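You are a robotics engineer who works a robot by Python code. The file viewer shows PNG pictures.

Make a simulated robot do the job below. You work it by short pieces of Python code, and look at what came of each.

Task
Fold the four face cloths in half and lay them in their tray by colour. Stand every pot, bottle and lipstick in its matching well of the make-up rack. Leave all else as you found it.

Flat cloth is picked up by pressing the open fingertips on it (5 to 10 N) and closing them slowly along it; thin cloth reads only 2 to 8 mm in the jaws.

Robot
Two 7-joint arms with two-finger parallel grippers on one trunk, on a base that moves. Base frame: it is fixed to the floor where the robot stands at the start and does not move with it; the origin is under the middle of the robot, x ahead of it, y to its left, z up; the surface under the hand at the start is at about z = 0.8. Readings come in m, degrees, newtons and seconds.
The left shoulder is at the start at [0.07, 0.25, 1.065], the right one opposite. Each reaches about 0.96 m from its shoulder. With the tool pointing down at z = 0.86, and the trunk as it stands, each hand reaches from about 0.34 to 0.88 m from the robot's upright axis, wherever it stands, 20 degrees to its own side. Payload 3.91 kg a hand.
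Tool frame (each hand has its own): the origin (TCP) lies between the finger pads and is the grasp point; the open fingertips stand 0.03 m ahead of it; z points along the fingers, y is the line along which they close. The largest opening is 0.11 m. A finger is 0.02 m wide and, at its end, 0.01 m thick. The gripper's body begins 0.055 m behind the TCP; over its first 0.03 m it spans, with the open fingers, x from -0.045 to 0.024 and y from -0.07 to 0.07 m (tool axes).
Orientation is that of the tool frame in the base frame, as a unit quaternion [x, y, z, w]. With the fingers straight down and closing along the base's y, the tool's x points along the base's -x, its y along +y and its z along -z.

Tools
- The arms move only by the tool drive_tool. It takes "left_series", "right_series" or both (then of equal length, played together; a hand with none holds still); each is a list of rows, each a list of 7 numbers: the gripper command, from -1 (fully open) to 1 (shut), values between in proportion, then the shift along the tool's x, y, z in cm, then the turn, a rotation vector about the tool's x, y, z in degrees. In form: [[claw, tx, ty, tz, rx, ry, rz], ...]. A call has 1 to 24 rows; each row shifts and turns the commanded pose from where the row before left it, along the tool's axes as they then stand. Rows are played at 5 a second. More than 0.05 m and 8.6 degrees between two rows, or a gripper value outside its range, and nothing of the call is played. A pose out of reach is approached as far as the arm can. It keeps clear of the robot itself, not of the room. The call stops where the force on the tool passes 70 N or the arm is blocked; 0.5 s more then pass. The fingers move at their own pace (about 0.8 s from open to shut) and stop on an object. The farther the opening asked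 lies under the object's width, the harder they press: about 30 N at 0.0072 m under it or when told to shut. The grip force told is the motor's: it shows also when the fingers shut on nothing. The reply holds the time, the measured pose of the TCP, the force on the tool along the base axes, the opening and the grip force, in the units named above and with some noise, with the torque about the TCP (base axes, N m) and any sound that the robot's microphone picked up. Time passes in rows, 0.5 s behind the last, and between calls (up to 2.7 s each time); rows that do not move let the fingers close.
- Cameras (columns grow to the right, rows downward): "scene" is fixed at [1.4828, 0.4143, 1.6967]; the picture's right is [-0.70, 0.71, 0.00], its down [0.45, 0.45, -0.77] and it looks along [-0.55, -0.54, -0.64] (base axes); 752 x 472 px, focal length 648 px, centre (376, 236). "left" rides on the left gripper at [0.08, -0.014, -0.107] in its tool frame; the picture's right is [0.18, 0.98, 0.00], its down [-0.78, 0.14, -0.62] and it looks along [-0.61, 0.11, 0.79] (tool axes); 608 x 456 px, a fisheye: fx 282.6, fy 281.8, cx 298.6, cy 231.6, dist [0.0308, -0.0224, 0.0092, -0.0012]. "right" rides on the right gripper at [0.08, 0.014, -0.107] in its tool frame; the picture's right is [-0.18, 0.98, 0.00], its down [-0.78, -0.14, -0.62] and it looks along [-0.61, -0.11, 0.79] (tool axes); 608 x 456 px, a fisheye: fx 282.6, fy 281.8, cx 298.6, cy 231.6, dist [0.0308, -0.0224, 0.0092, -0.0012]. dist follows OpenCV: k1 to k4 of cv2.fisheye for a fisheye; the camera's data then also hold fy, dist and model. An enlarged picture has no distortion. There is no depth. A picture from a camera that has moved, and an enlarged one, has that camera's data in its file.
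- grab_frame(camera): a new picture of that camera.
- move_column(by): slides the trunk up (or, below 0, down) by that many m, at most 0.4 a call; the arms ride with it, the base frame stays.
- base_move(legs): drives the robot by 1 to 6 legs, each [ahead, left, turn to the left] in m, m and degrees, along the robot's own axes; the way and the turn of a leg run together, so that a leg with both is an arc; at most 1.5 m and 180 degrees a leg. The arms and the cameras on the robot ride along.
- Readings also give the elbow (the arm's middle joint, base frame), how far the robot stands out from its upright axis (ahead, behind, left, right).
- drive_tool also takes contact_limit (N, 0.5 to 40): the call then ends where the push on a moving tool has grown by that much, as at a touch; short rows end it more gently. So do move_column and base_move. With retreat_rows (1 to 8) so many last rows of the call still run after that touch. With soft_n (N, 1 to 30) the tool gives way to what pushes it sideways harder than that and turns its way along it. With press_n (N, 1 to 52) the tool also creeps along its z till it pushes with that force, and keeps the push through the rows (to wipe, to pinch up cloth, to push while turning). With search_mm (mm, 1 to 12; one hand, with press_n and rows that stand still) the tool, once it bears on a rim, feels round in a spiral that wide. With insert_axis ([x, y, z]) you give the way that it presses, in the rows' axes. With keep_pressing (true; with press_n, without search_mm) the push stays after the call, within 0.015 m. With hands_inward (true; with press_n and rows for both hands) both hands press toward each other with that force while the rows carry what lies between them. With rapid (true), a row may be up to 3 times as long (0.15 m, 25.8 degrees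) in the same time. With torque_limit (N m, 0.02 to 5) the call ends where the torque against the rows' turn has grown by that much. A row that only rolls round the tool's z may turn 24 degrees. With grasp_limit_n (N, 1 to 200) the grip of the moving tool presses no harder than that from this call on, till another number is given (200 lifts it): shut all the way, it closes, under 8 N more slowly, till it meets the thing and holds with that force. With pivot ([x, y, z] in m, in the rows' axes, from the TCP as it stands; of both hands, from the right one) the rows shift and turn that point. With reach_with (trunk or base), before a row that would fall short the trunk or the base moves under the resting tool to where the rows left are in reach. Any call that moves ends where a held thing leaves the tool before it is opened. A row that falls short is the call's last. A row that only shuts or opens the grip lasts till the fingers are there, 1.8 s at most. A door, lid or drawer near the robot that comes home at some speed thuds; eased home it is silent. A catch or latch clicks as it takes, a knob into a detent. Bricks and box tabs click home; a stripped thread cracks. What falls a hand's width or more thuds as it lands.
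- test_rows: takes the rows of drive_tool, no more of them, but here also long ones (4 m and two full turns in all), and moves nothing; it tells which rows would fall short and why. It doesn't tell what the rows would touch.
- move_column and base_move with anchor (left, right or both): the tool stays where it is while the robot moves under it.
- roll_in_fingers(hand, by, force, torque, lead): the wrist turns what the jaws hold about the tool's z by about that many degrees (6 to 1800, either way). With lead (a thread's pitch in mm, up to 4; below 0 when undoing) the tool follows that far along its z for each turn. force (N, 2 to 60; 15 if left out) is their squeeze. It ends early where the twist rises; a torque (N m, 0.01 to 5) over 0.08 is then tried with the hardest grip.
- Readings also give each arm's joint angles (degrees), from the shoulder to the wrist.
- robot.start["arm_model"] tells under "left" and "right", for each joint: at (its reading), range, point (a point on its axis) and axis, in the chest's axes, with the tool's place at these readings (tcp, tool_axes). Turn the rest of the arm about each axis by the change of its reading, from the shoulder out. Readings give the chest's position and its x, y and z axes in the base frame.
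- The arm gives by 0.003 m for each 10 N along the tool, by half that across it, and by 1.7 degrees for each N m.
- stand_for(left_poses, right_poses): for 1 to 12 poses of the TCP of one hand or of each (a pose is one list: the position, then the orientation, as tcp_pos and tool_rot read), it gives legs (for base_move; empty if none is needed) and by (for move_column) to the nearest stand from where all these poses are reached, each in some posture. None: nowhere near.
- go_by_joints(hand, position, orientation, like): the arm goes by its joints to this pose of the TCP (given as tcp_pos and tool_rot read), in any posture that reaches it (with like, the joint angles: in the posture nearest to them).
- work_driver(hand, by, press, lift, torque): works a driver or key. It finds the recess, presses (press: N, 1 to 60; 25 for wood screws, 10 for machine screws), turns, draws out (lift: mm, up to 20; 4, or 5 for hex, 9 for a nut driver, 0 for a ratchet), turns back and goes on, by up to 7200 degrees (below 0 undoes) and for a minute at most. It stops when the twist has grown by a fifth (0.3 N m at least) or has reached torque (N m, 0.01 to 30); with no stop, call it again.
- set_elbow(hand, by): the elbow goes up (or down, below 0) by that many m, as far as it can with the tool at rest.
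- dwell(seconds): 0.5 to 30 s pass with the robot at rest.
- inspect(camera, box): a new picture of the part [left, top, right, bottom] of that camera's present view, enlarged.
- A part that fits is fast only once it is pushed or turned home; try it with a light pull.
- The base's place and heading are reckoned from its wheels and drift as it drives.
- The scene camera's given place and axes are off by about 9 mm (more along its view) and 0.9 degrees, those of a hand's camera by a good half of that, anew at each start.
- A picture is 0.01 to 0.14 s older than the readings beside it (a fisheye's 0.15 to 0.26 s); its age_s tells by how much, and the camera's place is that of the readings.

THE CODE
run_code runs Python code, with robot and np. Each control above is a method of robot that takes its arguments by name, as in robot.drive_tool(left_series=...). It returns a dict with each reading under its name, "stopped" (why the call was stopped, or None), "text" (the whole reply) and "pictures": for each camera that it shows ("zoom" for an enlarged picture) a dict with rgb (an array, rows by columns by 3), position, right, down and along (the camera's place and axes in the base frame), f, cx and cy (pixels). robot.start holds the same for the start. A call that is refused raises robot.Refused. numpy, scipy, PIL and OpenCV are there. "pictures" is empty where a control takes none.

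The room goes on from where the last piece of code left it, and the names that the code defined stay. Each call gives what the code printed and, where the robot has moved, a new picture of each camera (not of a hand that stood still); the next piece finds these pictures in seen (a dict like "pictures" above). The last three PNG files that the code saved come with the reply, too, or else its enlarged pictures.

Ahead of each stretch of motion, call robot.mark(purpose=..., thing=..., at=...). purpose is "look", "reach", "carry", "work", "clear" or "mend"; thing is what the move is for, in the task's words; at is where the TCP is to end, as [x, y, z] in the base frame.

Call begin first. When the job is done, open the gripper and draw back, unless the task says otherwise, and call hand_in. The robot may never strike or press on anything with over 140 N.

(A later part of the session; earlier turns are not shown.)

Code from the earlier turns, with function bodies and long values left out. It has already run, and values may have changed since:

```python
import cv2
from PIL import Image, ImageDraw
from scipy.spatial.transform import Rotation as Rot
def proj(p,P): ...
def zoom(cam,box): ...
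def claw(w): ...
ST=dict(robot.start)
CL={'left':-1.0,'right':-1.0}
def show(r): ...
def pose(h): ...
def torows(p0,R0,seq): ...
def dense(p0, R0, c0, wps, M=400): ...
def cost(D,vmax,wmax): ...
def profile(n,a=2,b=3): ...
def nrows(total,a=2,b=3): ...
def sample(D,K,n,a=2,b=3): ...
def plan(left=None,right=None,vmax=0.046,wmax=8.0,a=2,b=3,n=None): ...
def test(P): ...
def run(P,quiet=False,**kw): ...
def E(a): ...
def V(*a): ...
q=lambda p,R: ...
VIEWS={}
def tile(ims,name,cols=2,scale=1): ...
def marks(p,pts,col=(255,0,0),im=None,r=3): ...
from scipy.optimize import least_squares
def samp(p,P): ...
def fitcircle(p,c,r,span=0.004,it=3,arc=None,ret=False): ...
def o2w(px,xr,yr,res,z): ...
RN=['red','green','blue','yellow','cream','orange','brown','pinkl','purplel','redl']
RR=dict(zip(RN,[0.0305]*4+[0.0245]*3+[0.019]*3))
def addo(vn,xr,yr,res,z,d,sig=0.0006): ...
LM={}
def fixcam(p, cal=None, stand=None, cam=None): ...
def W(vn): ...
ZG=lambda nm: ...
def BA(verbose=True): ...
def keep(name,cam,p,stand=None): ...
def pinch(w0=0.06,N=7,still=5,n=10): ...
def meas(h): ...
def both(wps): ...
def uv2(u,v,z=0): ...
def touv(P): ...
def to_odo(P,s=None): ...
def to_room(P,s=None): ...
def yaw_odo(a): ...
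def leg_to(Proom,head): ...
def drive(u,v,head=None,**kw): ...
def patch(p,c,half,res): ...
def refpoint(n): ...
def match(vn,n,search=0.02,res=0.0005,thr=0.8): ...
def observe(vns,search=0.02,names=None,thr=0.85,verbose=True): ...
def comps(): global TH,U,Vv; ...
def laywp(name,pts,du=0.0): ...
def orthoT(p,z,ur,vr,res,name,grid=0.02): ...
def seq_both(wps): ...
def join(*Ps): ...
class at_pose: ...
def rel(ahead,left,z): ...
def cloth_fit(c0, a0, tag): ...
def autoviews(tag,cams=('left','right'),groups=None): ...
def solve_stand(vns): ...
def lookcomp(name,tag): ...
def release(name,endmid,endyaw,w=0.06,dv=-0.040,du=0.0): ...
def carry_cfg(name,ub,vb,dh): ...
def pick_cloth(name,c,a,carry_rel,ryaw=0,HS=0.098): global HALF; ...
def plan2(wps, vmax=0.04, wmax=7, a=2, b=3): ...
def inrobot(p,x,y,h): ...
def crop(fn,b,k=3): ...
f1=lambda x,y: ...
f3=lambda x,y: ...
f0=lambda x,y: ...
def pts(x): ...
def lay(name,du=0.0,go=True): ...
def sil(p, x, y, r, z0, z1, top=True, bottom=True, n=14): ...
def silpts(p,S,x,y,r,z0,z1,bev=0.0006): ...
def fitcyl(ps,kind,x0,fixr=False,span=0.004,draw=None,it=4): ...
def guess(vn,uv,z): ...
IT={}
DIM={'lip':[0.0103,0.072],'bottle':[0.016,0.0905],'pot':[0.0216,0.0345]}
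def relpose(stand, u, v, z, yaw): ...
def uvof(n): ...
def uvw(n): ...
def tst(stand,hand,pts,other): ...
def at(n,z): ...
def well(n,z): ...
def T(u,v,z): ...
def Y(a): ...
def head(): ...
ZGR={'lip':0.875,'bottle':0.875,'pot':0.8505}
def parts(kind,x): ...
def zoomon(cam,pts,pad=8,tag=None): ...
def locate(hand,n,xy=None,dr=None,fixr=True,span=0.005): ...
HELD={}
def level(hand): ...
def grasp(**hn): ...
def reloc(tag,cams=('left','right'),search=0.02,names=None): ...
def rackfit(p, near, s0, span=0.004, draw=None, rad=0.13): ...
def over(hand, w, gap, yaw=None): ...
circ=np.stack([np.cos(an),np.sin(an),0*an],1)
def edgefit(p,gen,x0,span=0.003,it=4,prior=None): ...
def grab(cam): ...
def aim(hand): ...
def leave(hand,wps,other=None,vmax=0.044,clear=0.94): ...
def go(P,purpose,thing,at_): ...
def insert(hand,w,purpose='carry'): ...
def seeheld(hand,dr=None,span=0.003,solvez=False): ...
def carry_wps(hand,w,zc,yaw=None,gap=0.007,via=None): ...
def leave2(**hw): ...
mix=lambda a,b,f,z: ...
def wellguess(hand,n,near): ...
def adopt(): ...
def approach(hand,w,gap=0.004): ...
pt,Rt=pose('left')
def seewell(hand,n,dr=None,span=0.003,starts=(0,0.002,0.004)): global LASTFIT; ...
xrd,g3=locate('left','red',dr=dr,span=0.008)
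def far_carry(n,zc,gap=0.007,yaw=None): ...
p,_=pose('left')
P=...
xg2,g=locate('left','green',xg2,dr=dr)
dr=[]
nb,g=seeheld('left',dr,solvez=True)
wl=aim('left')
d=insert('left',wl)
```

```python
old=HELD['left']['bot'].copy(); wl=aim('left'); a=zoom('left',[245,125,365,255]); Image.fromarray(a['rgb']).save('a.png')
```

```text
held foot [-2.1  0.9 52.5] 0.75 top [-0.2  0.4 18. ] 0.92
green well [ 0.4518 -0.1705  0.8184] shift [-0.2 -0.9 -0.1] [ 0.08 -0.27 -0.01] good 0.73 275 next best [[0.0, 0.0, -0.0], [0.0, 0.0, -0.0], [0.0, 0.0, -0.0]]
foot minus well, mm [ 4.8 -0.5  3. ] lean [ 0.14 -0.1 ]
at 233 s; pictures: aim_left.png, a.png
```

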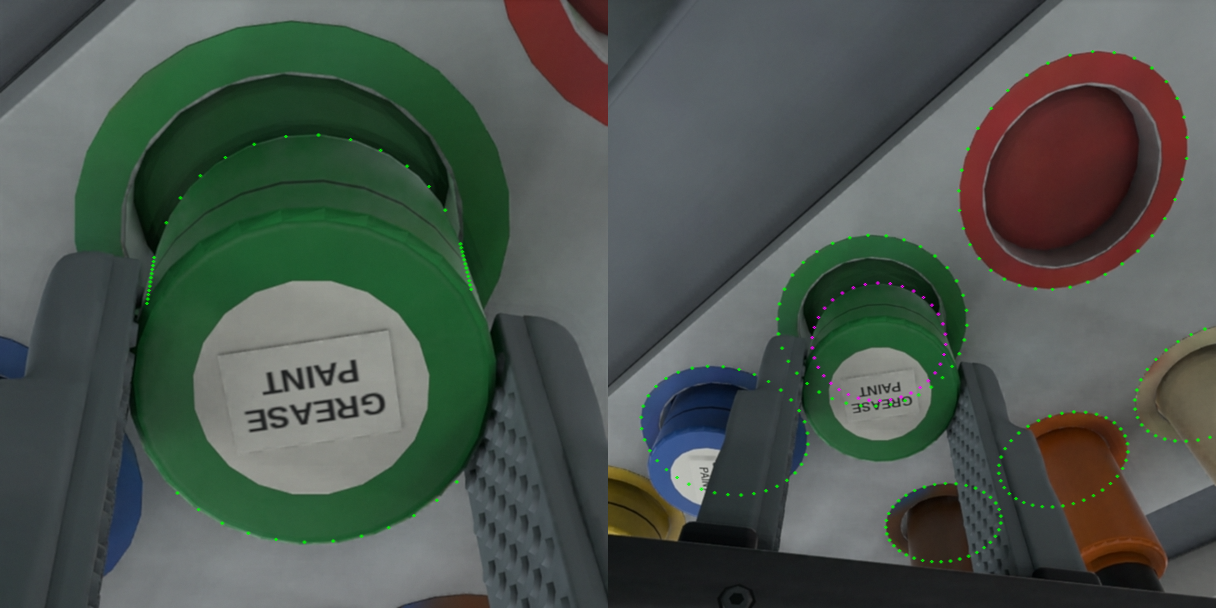

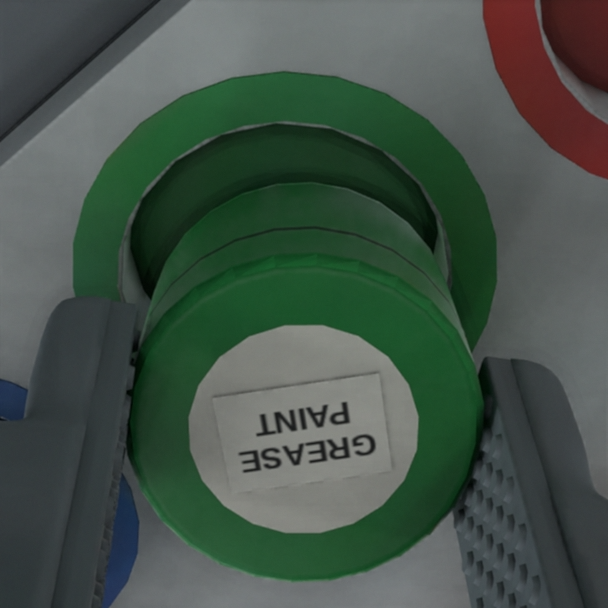

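```python
def potgen(p,pt,Rt,rl):
    r,h=DIM['pot']; an=np.radians(np.arange(0,360,9.))
    def gen(x):
        Rc=Rt*Rot.from_rotvec([x[3],x[4],0])*Rot.from_euler('x',180,degrees=True); b=pt+Rt.apply(x[:3])
        q=dict(position=Rc.inv().apply(p['position']-b))
        S=[s for s in sil(q,0,0,r,0,0,True,True,16) if s[0]=='b' or (s[0]=='t' and abs(s[1])<62)]
        P,Tn=silpts(q,S,0,0,r,0,h); rr=x[5] if rl is None else rl
        P=np.r_[P,np.stack([rr*np.cos(an),rr*np.sin(an),h+0*an],1)]; Tn=np.r_[Tn,np.stack([-np.sin(an),np.cos(an),0*an],1)]
        return b+Rc.apply(P),Rc.apply(Tn)
    return gen
def edgefit2(p,gen,x0,span,wp):
    x=np.array(x0,float); im=p['rgb'].astype(np.float32)
    for k in range(6):
        P,Tn=gen(x); uv=proj(p,P); t=proj(p,P+1e-4*Tn)-uv; t/=np.linalg.norm(t,axis=1)[:,None]; nn=np.stack([-t[:,1],t[:,0]],1)
        sc=p['f']/np.mean((P-p['position'])@p['along']); ts=np.linspace(-span*sc,span*sc,41); Q=(uv[:,None]+ts[None,:,None]*nn[:,None]).astype(np.float32)
        I=cv2.GaussianBlur(cv2.remap(im,Q[...,0],Q[...,1],cv2.INTER_LINEAR),(5,1),1.0); g=np.linalg.norm(np.gradient(I,axis=1),axis=2); g[:,:1]=0; g[:,-1:]=0; e=uv+ts[g.argmax(1)][:,None]*nn
        f=least_squares(lambda y:np.r_[np.sum((proj(p,gen(y)[0])-e)*nn,1)/sc*1000,(y-x0)*wp],x,loss='cauchy',f_scale=0.2,x_scale=[1e-3]*3+[1e-2]*2+[1e-3]); x=f.x; span=max(span*0.65,0.0008)
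    return x,float(np.mean(np.abs(f.fun[:-6])<0.3))
ks=[k for k in VIEWS if VIEWS[k]['cam']=='left' and abs(VIEWS[k]['pid']-231.5)<0.2]; print(ks)
pv=fixcam(VIEWS[ks[0]]); pt,Rt=pv['tcp']; gen=potgen(pv,pt,Rt,None)
x0,g0=edgefit2(pv,gen,np.r_[old,0,0,0.013],0.002,V(10,10,100,0.1,0.1,1)); print('before',np.round(x0[:3]*1000,1),np.round(np.degrees(x0[3:5]),1),x0[5],g0); im0=marks(pv,gen(x0)[0],(255,0,255),r=1); RL=x0[5]
def seepot(hand,x1):
    grab(hand); pt,Rt=pose(hand); b=pt+Rt.apply(x1[:3]); pv=fixcam(zoomon(hand,[b+V(a,c,z) for a in (-.022,.022) for c in (-.022,.022) for z in (0,.035)],6)); pt,Rt=pose(hand); gen=potgen(pv,pt,Rt,RL)
    x,g=edgefit2(pv,gen,x1,0.002,V(10,10,100,0.1,0.1,1)); print('now',np.round(x[:3]*1000,1),np.round(np.degrees(x[3:5]),1),g); return x,g,marks(pv,gen(x)[0],(255,0,255),r=1)
x1,g1,im1=seepot('left',np.r_[-0.003,0.0005,0.052,0,np.radians(-9),RL]); tile([im0,im1],'a.png')
```

```text
Traceback (most recent call last):
  File "code92", line 20, in <module>
    ks=[k for k in VIEWS if VIEWS[k]['cam']=='left' and abs(VIEWS[k]['pid']-231.5)<0.2]; print(ks)
                                                            ~~~~~~~~^^^^^^^
KeyError: 'pid'
at 233 s; pictures: none, as the robot has not moved
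```

```python
ks=[k for k in VIEWS if VIEWS[k]['cam']=='left' and abs(VIEWS[k].get('pid',0)-231.5)<0.2]; print(ks)
pv=fixcam(VIEWS[ks[0]]); pt,Rt=pv['tcp']; gen=potgen(pv,pt,Rt,None)
x0,g0=edgefit2(pv,gen,np.r_[old,0,0,0.0138],0.002,V(10,10,100,0.1,0.1,1)); print('before',np.round(x0[:3]*1000,1),np.round(np.degrees(x0[3:5]),1),x0[5],g0); im0=marks(pv,gen(x0)[0],(255,0,255),r=1); RL=x0[5]
def seepot(hand,x1):
    grab(hand); pt,Rt=pose(hand); b=pt+Rt.apply(x1[:3]); pv=fixcam(zoomon(hand,[b+V(a,c,z) for a in (-.022,.022) for c in (-.022,.022) for z in (0,.035)],6)); pt,Rt=pose(hand); gen=potgen(pv,pt,Rt,RL)
    x,g=edgefit2(pv,gen,x1,0.002,V(10,10,100,0.1,0.1,1)); print('now',np.round(x[:3]*1000,1),np.round(np.degrees(x[3:5]),1),g); return x,g,marks(pv,gen(x)[0],(255,0,255),r=1)
x1,g1,im1=seepot('left',np.r_[-0.003,0.0005,0.052,0,np.radians(-9),RL]); tile([im0,im1],'a.png')
```

```text
['l_194', 'l_195']
before [ 1.5  0.1 53.2] [-0.1  1.2] 0.013900005235400683 0.9852941176470589
now [-3.   1.2 52.4] [-2.4 -8.2] 1.0
at 233 s; pictures: a.png
```

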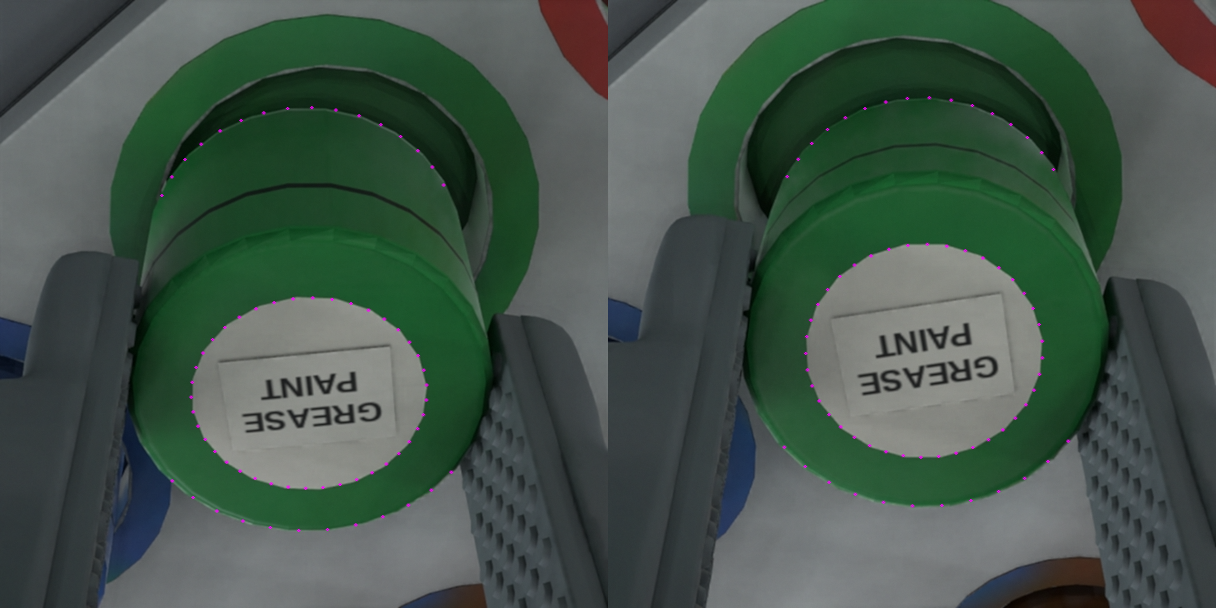

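```python
def setheld(x): HELD['left']['bot']=x[:3]-V(0,0,0.0004); HELD['left']['ax']=Rot.from_rotvec([x[3],x[4]-np.radians(0.7),0]).apply([0,0,-1])
setheld(x1); w,_=seewell('left','green'); p0,R0=pose('left'); b0=p0+R0.apply(HELD['left']['bot'])
a=R0.apply(HELD['left']['ax']); ax=np.cross(a,[0,0,1]); dR=Rot.from_rotvec(ax/np.linalg.norm(ax)*np.arccos(a[2])); print(np.degrees(dR.magnitude()),np.round((b0-w)*1000,1))
seq=[]
for f,z in ((0.1,0.0055),(0.45,0.0055),(0.8,0.005),(1,0.004)):
    R=Rot.from_rotvec(dR.as_rotvec()*f)*R0; b=b0+(w-b0)*f; b[2]=w[2]+z; seq.append((b-R.apply(HELD['left']['bot']),R,1))
P={'left_series':torows(p0,R0,seq)}
r=go(P,'mend','green pot',seq[-1][0])
```

```text
green well [ 0.4519 -0.1705  0.8184] shift [-0.2 -0.9 -0.1] [ 0.09 -0.23 -0.01] good 0.71 282 next best [[0.0, 0.0, -0.0], [0.0, 0.0, -0.0], [0.0, 0.0, -0.0]]
9.21638316094033 [ 5.7 -0.9  3.5]
4 rows: every row is in reach
t 233.9 stopped None base [0.0709, -0.0406, -30.7] chest [0.0722, -0.0424, 1.0651]
  left [0.4579, -0.1735, 0.8742] [0.353, 0.932, 0.011, -0.081] F [-0.5, -0.2, 1.3] open 0.0428 grip 18.1 elbow [0.6579, 0.1409, 1.0543] q [88.2, 33.7, -88.3, 124.5, 98.2, -90.9, 80.1]
  right [0.3116, -0.4542, 0.9839] [0.265, 0.964, -0.001, 0.0] F [0.3, 0.3, 0.6] open 0.0796 grip 0.0 elbow [0.0358, -0.6931, 1.0964] q [96.0, 57.2, -76.4, 130.2, -75.5, 102.1, -105.1]
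  >> left joints allow a turn about the tool's z of: [250.0, -90.0]
at 234 s; pictures: scene, left, 510_zoom.png
```

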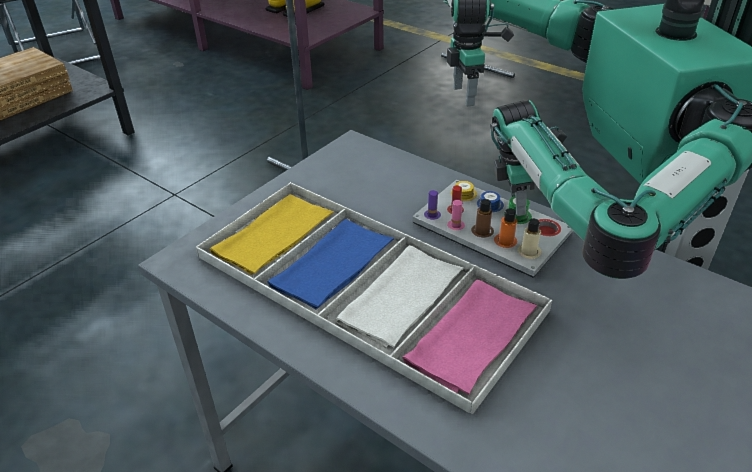

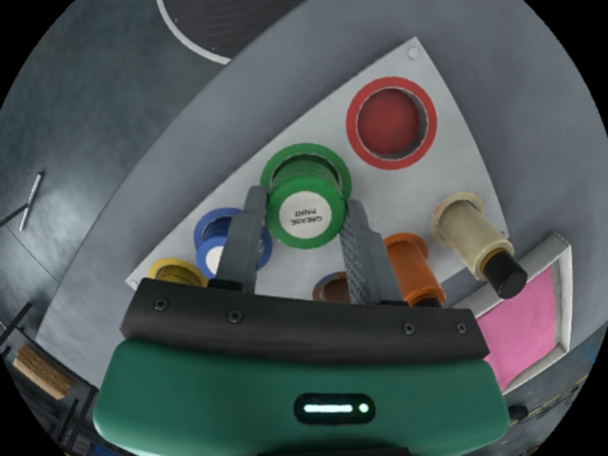

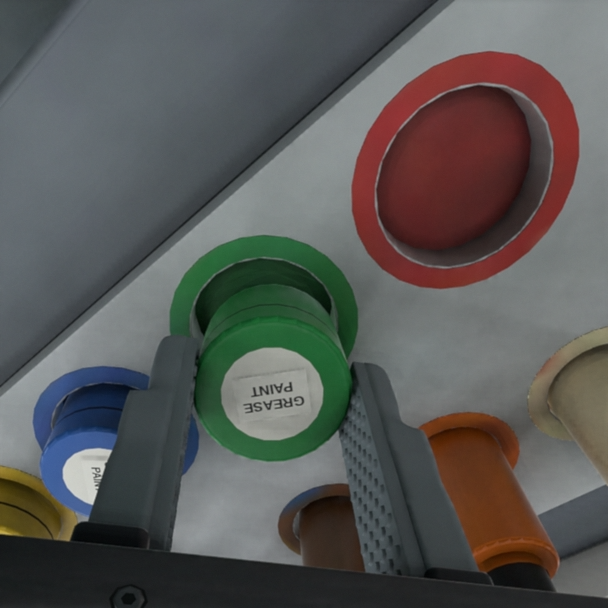

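```python
x1,g1,im1=seepot('left',x1); setheld(x1); dr=[im1]; wl,pc=seewell('left','green',dr); pt,Rt=pose('left'); b=pt+Rt.apply(HELD['left']['bot'])
print('foot minus well',np.round((b-wl)*1000,1),'lean',np.round(np.degrees(Rt.apply(HELD['left']['ax'])[:2]),2)); tile(dr,'a.png')
```

```text
now [-3.   1.2 52.4] [-2.4 -8.2] 1.0
green well [ 0.4515 -0.1708  0.8186] shift [-0.5 -1.2  0.1] [0.16 0.65 0.92] good 0.71 277 next best [[-0.0, 0.0, 0.0], [0.0, 0.0, 0.0], [0.0, 0.0, 0.0]]
foot minus well [ 0.3 -1.2  5.6] lean [-0.08 -0.27]
at 234 s; pictures: a.png
```

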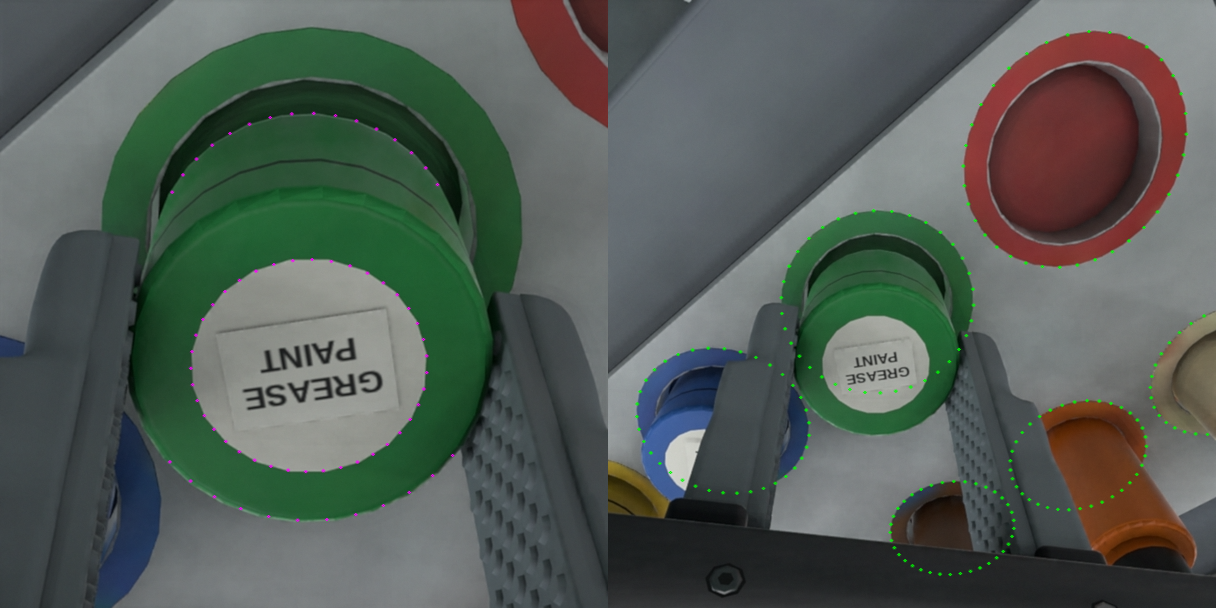

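```python
wl2=wl.copy(); wl2[:2]=b[:2]+0.7*(wl-b)[:2]
d=insert('left',wl2,'mend')
x1,g1,im1=seepot('left',x1); Image.fromarray(im1).save('a.png')
```

```text
t 235.8 stopped stopped in row 7 (left hand): the force on the tool changed by as much as was asked; the commanded pose now lies on the row's line, as far along as the tool got base [0.0709, -0.0406, -30.7] chest [0.0721, -0.0424, 1.065]
  left [0.4577, -0.1719, 0.8577] [0.353, 0.932, 0.011, -0.08] F [1.0, 0.2, -0.3] open 0.0427 grip 17.4 elbow [0.6572, 0.1452, 1.0474] q [86.6, 33.9, -89.4, 124.7, 95.9, -90.0, 80.0]
  right [0.3116, -0.4543, 0.9839] [0.265, 0.964, -0.001, 0.0] F [0.0, -0.5, 0.8] open 0.0796 grip 0.0 elbow [0.0358, -0.6931, 1.0964] q [96.0, 57.2, -76.4, 130.2, -75.5, 102.1, -105.1]
  >> left joints allow a turn about the tool's z of: [250.0, -90.0] | stopped in row 7 (left hand): the force on the tool changed by as much as was asked; the commanded pose now lies on the row's line, as far along as the tool got
sunk by mm 12.0 off [0.2 0.9]
now [-3.9  0.5 52.7] [-0.9 -9. ] 0.8970588235294118
at 236 s; pictures: scene, left, a.png
```

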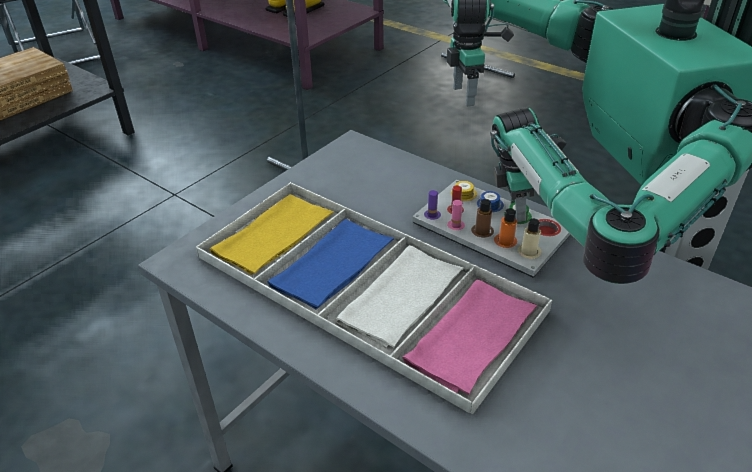

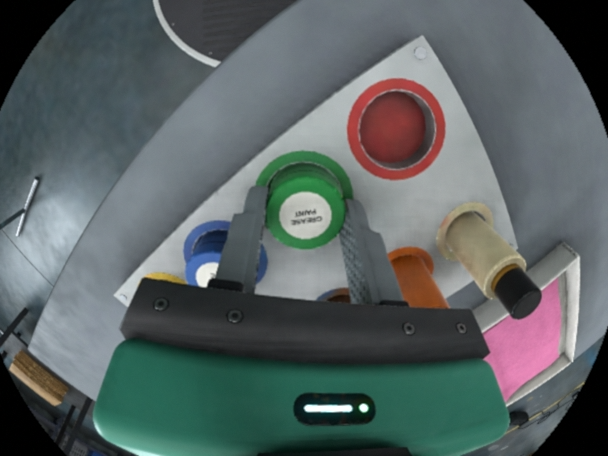

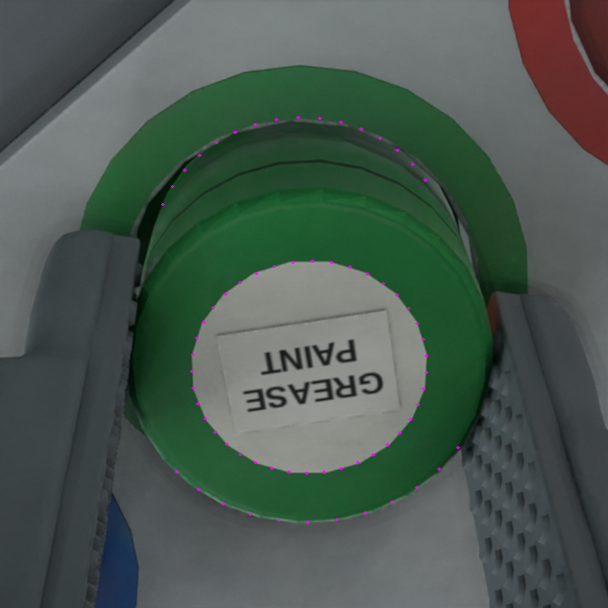

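```python
adopt(); grab('left'); p,_=pose('left'); hr=V(xrd[0],xrd[1],0.902)
P=leave2(left=[(mix(p,hr,0.01,0.94),None,None),(mix(p,hr,0.11,0.968),Y(-50),None),(mix(p,hr,0.85,0.932),Y(-50),None),(hr,Y(-50),claw(0.058))])
r=go(P,'reach','red pot',hr-V(0,0,0.05))
```

```text
22 rows: every row is in reach
t 241.5 stopped None base [0.0709, -0.0406, -30.7] chest [0.074, -0.0406, 1.0657]
  left [0.9295, 0.3368, 0.8995] [0.351, 0.936, -0.002, -0.002] F [-0.4, 0.3, 0.5] open 0.0576 grip 0.0 elbow [0.5622, 0.3995, 1.0665] q [88.8, 74.1, -83.5, 56.5, 87.0, -94.3, -28.2]
  right [0.3106, -0.4512, 0.985] [0.265, 0.964, -0.002, 0.0] F [0.6, 0.3, -1.4] open 0.0796 grip 0.1 elbow [0.0358, -0.6931, 1.0964] q [95.9, 57.3, -76.5, 130.2, -75.6, 102.1, -105.2]
  >> left joints allow a turn about the tool's z of: [140.0, -200.0]
at 242 s; pictures: scene, left
```

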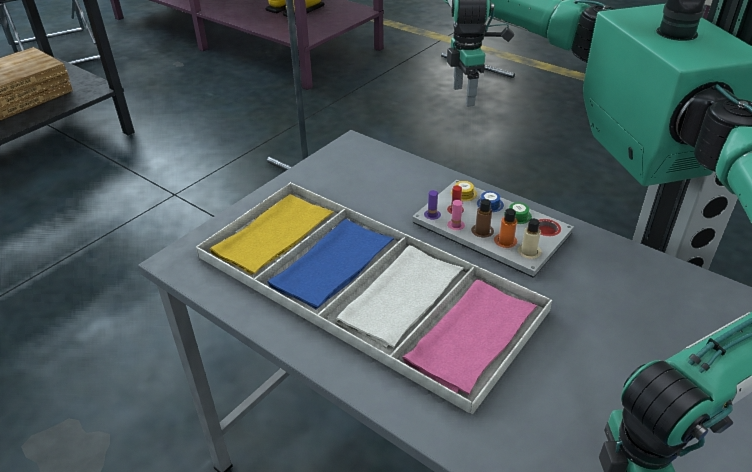

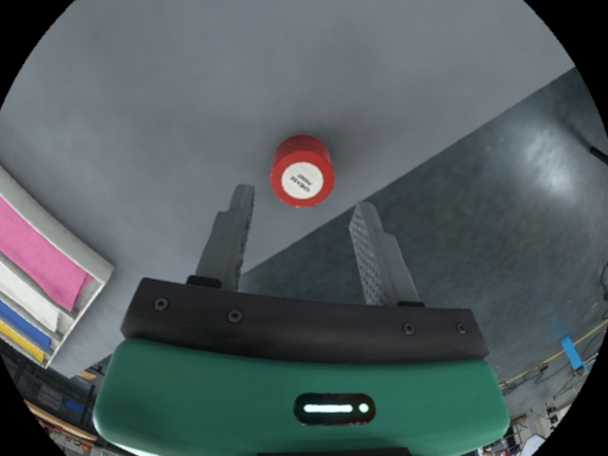

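```python
ZGR['pot']=0.849
dr=[]; grab('left'); xrd,g=locate('left','red',xrd,dr=dr); tile(dr,'c.png',1); assert g>0.7
r=grasp(left=('red',xrd))
dr=[]; nb,g=seeheld('left',dr,solvez=True); tile(dr,'b.png',1)
assert g>0.55 and 0.038<ST['left_opening']<0.046
HELD['left']['bot']=nb
r=far_carry('red',0.968,gap=0.016)
```

```text
red at [0.9265 0.334  0.0216 0.0345] shift mm [-1.6 -1. ] good 0.98
t 243.7 stopped None base [0.0709, -0.0406, -30.7] chest [0.0741, -0.0405, 1.0657]
  left [0.9299, 0.3369, 0.8495] [0.351, 0.936, -0.002, 0.001] F [-0.5, 0.7, 0.0] open 0.0428 grip 18.2 elbow [0.5605, 0.4004, 1.0542] q [82.9, 74.0, -83.6, 56.2, 88.8, -88.3, -28.4]
  right [0.3107, -0.4511, 0.985] [0.265, 0.964, -0.002, 0.0] F [0.0, -0.1, -0.1] open 0.0796 grip 0.1 elbow [0.0358, -0.6931, 1.0964] q [95.9, 57.2, -76.5, 130.2, -75.6, 102.1, -105.2]
  >> left joints allow a turn about the tool's z of: [140.0, -200.0]
red at [0.9274 0.3373 0.0216 0.0345] shift mm [0.9 3.3] good 0.97
left bottom in the tool frame [ 1.7 -0.  49.3] axis [-0.0039 -0.0018 -1.    ]
  foot-top [-0.1 -0.1] dz -0.2
held foot [ 1.8 -0.2 49.1] 0.94 top [ 1.8 -0.3 14.6] 1.0
22 rows: every row is in reach
t 249.3 stopped None base [0.0709, -0.0406, -30.7] chest [0.0736, -0.0421, 1.0657]
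  left [0.4466, -0.1033, 0.8825] [0.351, 0.936, 0.001, 0.001] F [-0.4, 0.6, -0.7] open 0.0428 grip 18.0 elbow [0.6523, 0.2034, 1.0667] q [89.7, 42.9, -87.9, 139.8, 91.1, -91.5, 86.5]
  right [0.3107, -0.4544, 0.9843] [0.265, 0.964, -0.001, 0.0] F [-0.2, -0.2, -0.2] open 0.0796 grip 0.1 elbow [0.0331, -0.6876, 1.0983] q [96.5, 57.3, -76.9, 130.1, -75.4, 101.9, -105.2]
  >> left joints allow a turn about the tool's z of: [250.0, -80.0]
at 249 s; pictures: scene, left, c.png, a.png, b.png
```

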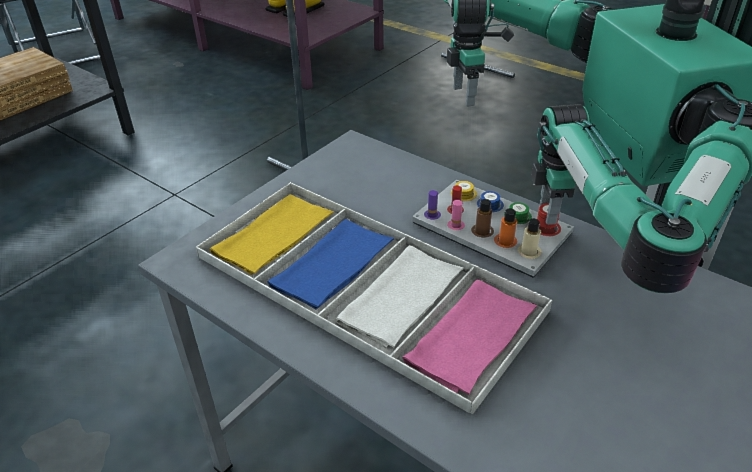

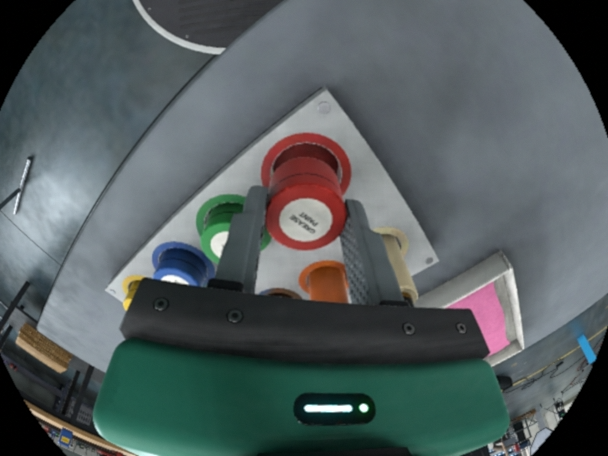

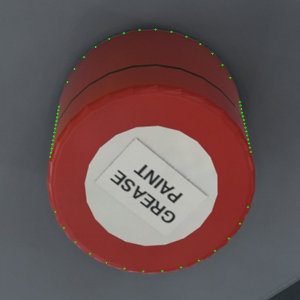

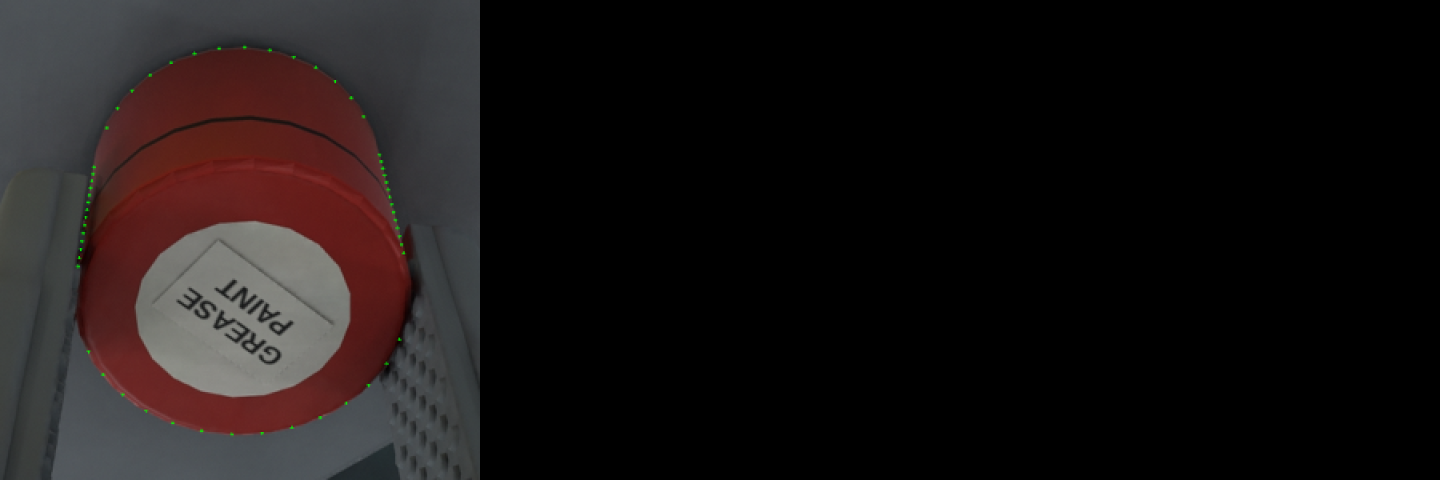

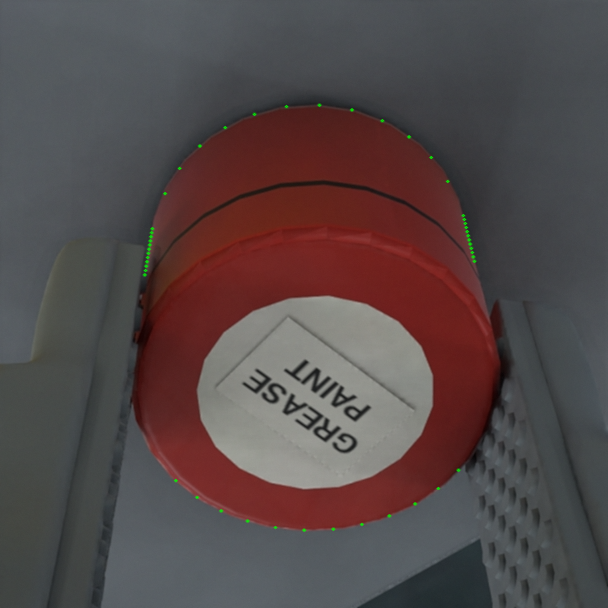

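```python
wl=aim('left')
```

```text
held foot [ 1.6 -0.2 49.1] 0.92 top [ 1.7 -0.2 14.6] 1.0
red well [ 0.4446 -0.1025  0.8179] shift [ 2.3 -0.9 -0.6] [-0.13  0.   -0.03] good 0.77 184 next best [[0.0, -0.0, -0.0], [0.0, 0.0, -0.0], [0.0, -0.0, -0.0]]
foot minus well, mm [-0.4 -1.8 15.5] lean [-0.05 -0.22]
at 249 s; pictures: aim_left.png
```

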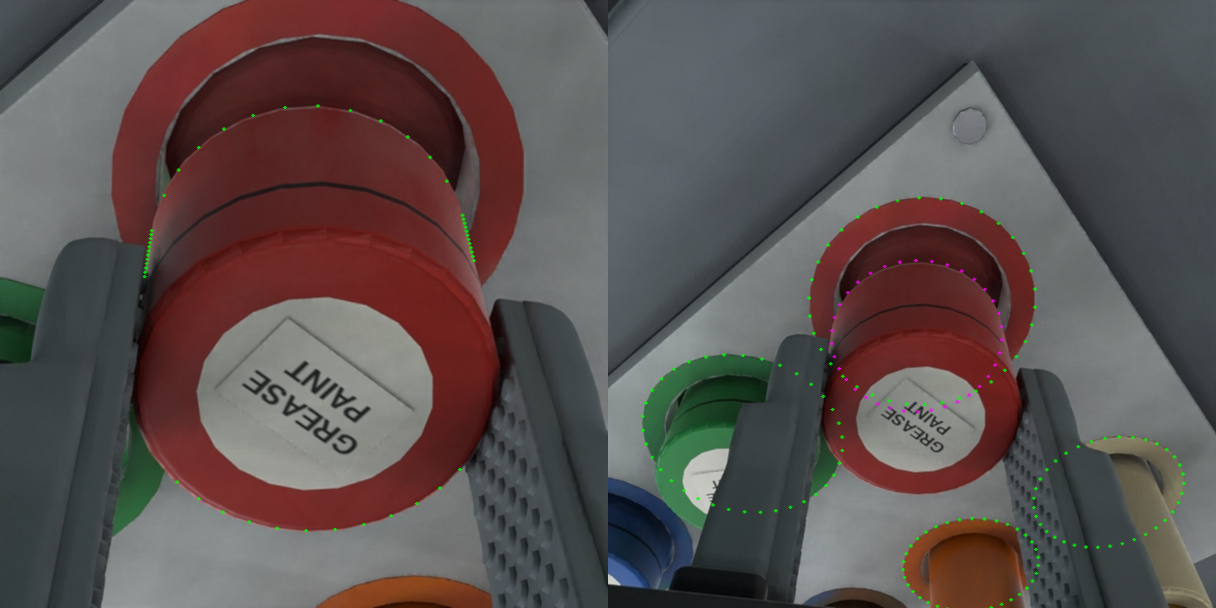

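```python
pt,Rt=pose('left'); b=pt+Rt.apply(HELD['left']['bot']); wl2=wl.copy(); wl2[:2]=b[:2]+0.7*(wl-b)[:2]
r=approach('left',wl2,0.004)
```

```text
t 250.3 stopped None base [0.0709, -0.0406, -30.7] chest [0.0737, -0.0423, 1.0657]
  left [0.4453, -0.1014, 0.8714] [0.351, 0.936, 0.001, 0.001] F [0.0, -0.8, -1.2] open 0.0428 grip 17.4 elbow [0.6525, 0.205, 1.056] q [88.5, 42.9, -88.9, 140.0, 89.1, -91.0, 86.6]
  right [0.3107, -0.4545, 0.9842] [0.265, 0.964, -0.001, 0.0] F [-0.6, -0.9, 0.5] open 0.0796 grip 0.1 elbow [0.0331, -0.6876, 1.0983] q [96.5, 57.3, -76.9, 130.1, -75.4, 101.9, -105.2]
  >> left joints allow a turn about the tool's z of: [250.0, -80.0]
at 250 s; pictures: scene, left
```

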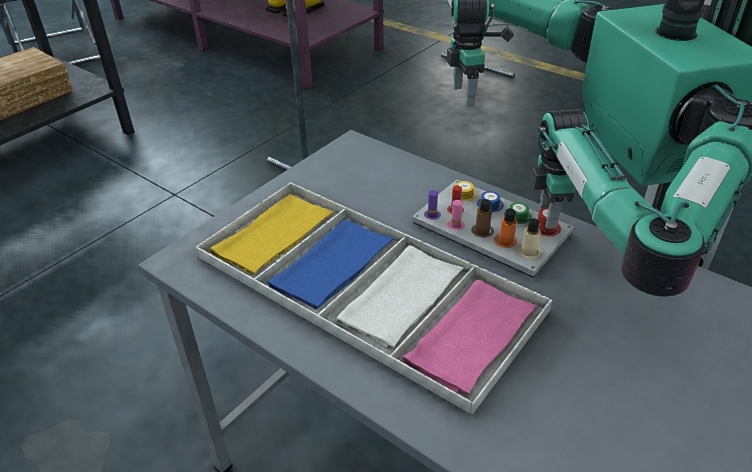

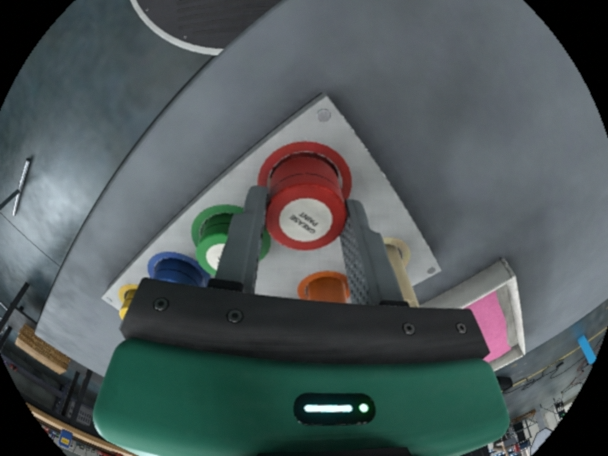

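```python
wl=aim('left'); assert LASTFIT[0]>0.65
pt,Rt=pose('left'); b=pt+Rt.apply(HELD['left']['bot']); wl2=wl.copy(); wl2[:2]=b[:2]+0.85*(wl-b)[:2]
d=insert('left',wl2)
```

```text
held foot [ 1.6 -0.2 49.1] 0.94 top [ 1.7 -0.2 14.6] 1.0
red well [ 0.4447 -0.1018  0.8168] shift [ 2.4 -0.3 -1.7] [ 0.    0.   -0.15] good 0.71 181 next best [[0.0, -0.0, -0.0], [0.0, -0.0, -0.0], [0.0, -0.0, -0.0]]
foot minus well, mm [-1.6  0.3  5.2] lean [-0.12 -0.29]
t 252.2 stopped stopped in row 7 (left hand): the force on the tool changed by as much as was asked; the commanded pose now lies on the row's line, as far along as the tool got base [0.0709, -0.0406, -30.7] chest [0.0736, -0.0421, 1.0656]
  left [0.4467, -0.1025, 0.8556] [0.351, 0.936, 0.001, 0.001] F [0.6, -0.1, 0.4] open 0.0428 grip 18.2 elbow [0.6511, 0.2071, 1.048] q [86.7, 43.1, -90.2, 139.7, 86.2, -90.3, 86.2]
  right [0.3107, -0.4545, 0.9842] [0.265, 0.964, -0.001, 0.0] F [0.2, 0.4, -0.4] open 0.0796 grip 0.1 elbow [0.0331, -0.6876, 1.0983] q [96.5, 57.3, -76.9, 130.1, -75.4, 101.9, -105.2]
  >> left joints allow a turn about the tool's z of: [250.0, -80.0] | stopped in row 7 (left hand): the force on the tool changed by as much as was asked; the commanded pose now lies on the row's line, as far along as the tool got
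sunk by mm 10.4 off [-0.  0.]
at 252 s; pictures: scene, left, aim_left.png
```

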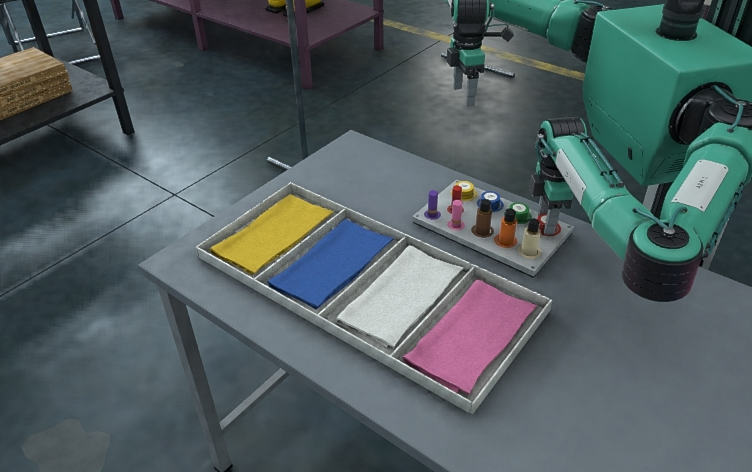

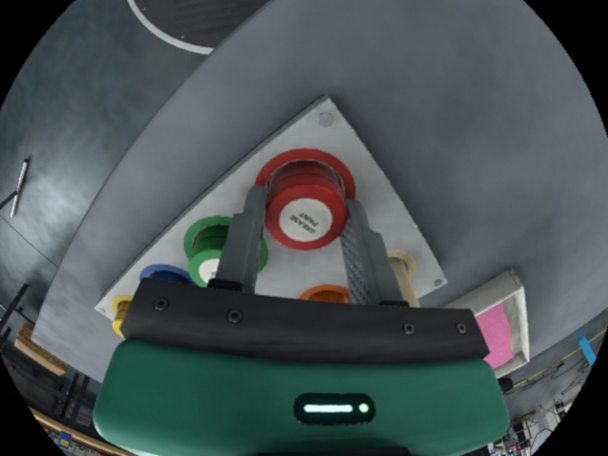

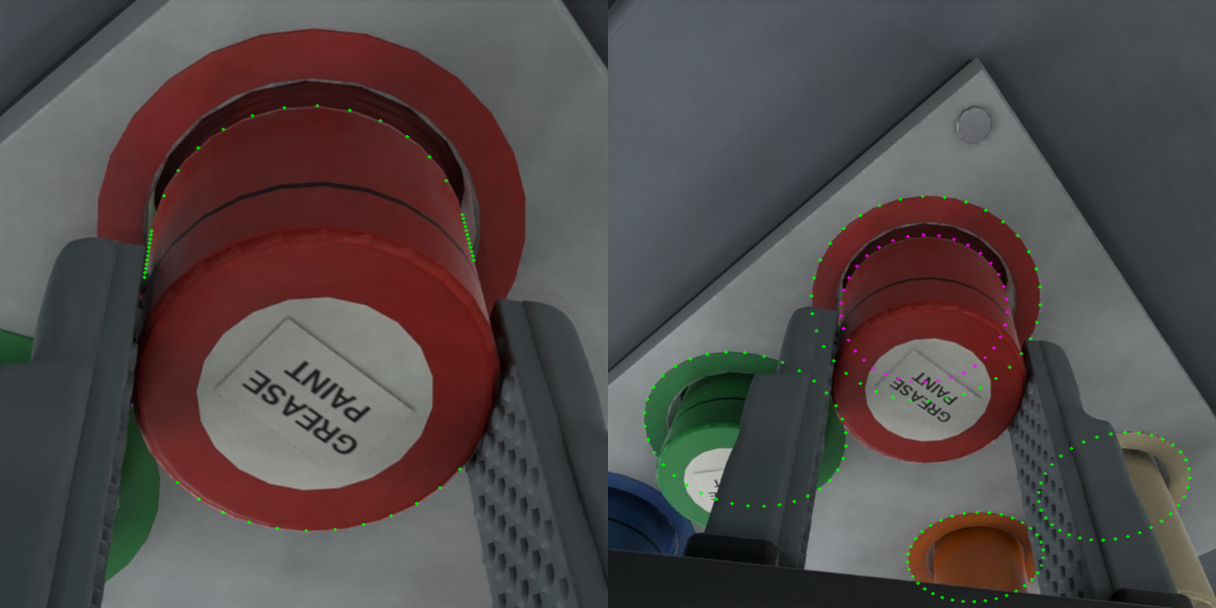

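```python
grab('left'); p,_=pose('left'); pk=T(0.52,0.03,1.01)
P=leave2(left=[(mix(p,pk,0.08,0.945),None,None),(pk,Y(-35),-1)])
n=len(P['left_series']); P['right_series']=[[float(np.interp(i,[0,n-1],[CL['right'],-1])),0,0,0,0,0,0] for i in range(n)]
r=go(P,'clear','red pot',pk)
a=keep('s_end_rack','scene',zoom('scene',[405,165,585,285])); b=keep('s_end_t1','scene',zoom('scene',[185,175,420,330])); c=keep('s_end_t2','scene',zoom('scene',[310,230,560,420]))
```

```text
11 rows: every row is in reach
t 255.4 stopped None base [0.0709, -0.0406, -30.7] chest [0.0725, -0.041, 1.0656]
  left [0.5016, 0.1031, 1.0089] [0.226, 0.974, 0.0, 0.0] F [0.4, 0.5, 0.1] open 0.109 grip 0.1 elbow [0.5039, 0.4572, 1.0804] q [102.3, 85.2, -70.9, 143.6, 116.6, -107.1, 67.1]
  right [0.31, -0.4534, 0.9849] [0.265, 0.964, -0.003, 0.002] F [0.3, 0.2, 0.7] open 0.1074 grip 0.0 elbow [0.0348, -0.6884, 1.0953] q [96.3, 57.3, -76.9, 130.2, -75.7, 101.8, -105.2]
  >> left joints allow a turn about the tool's z of: [240.0, -100.0] | right joints allow a turn about the tool's z of: [280.0, -70.0]
at 255 s; pictures: scene, right, left, 558_zoom.png, 559_zoom.png, 560_zoom.png
```

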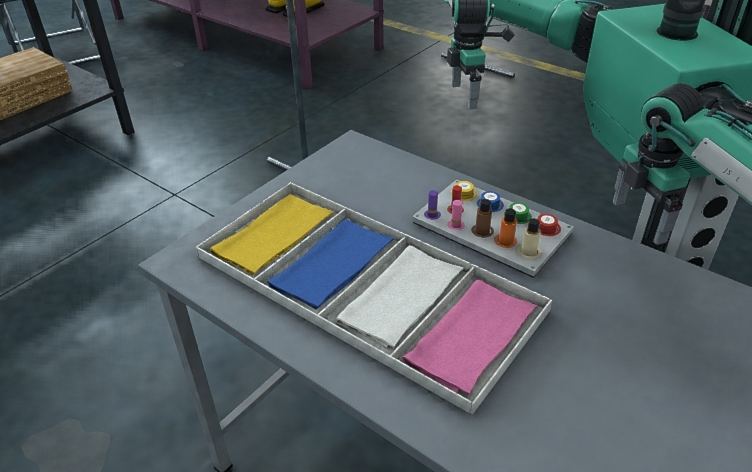

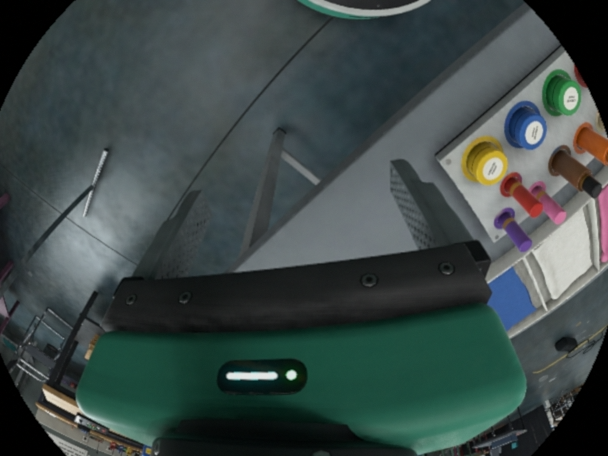

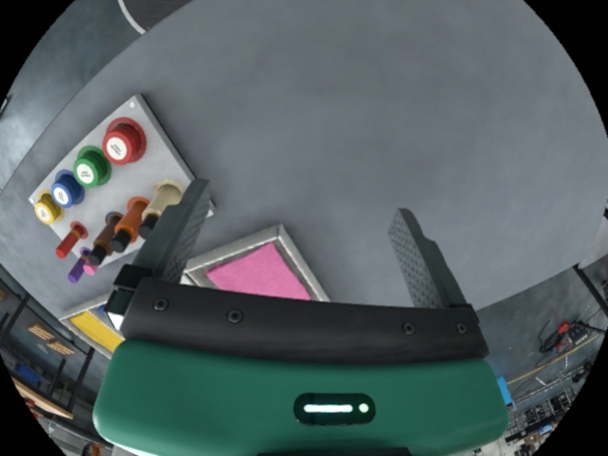

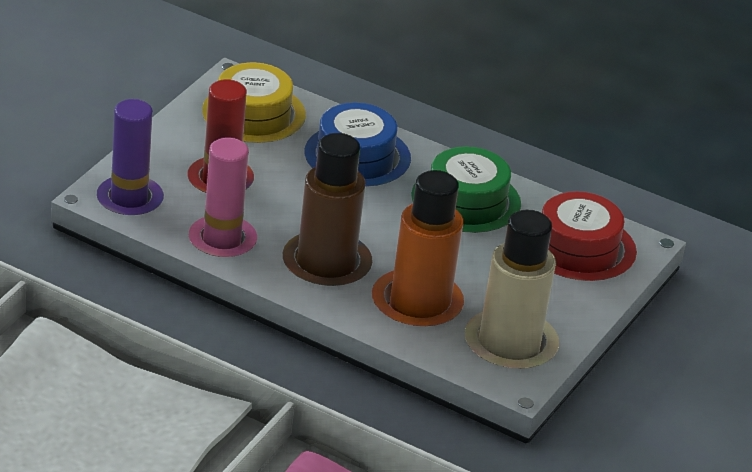

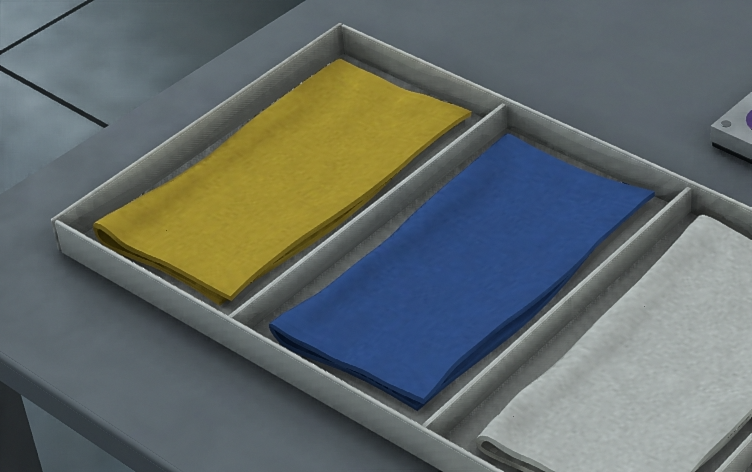

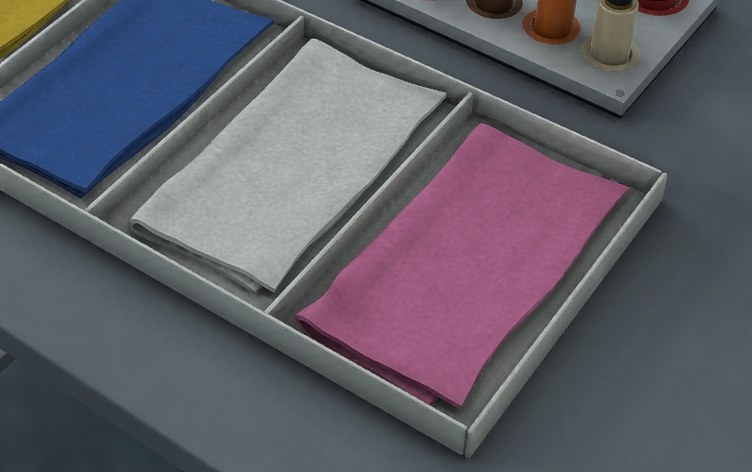

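```python
p=W('s_end_rack'); im=p['rgb'].copy()
for n in RN:
    k=IT[n]['kind']; r_,h=DIM[k]; c=LM['w_'+n]*V(1,1,0)+V(0,0,0.8045+h)
    im=marks(p,c+(0.0106 if k=='bottle' else r_)*circ[::2],(0,255,255),im,1); im=marks(p,LM['w_'+n]+RR[n]*circ[::3],(255,255,255),im,1)
Image.fromarray(cv2.resize(im,None,fx=1.6,fy=1.6,interpolation=cv2.INTER_CUBIC)).save('a.png')
grab('left'); z=keep('l_end','left',zoom('left',[190,220,320,305])); Image.fromarray(z['rgb']).save('b.png')
orthoT(W('l_end'),0.810,(0.61,0.78),(-0.24,-0.04),0.0003,'c.png',0.01);
```

```text
at 255 s; pictures: a.png, b.png, c.png
```

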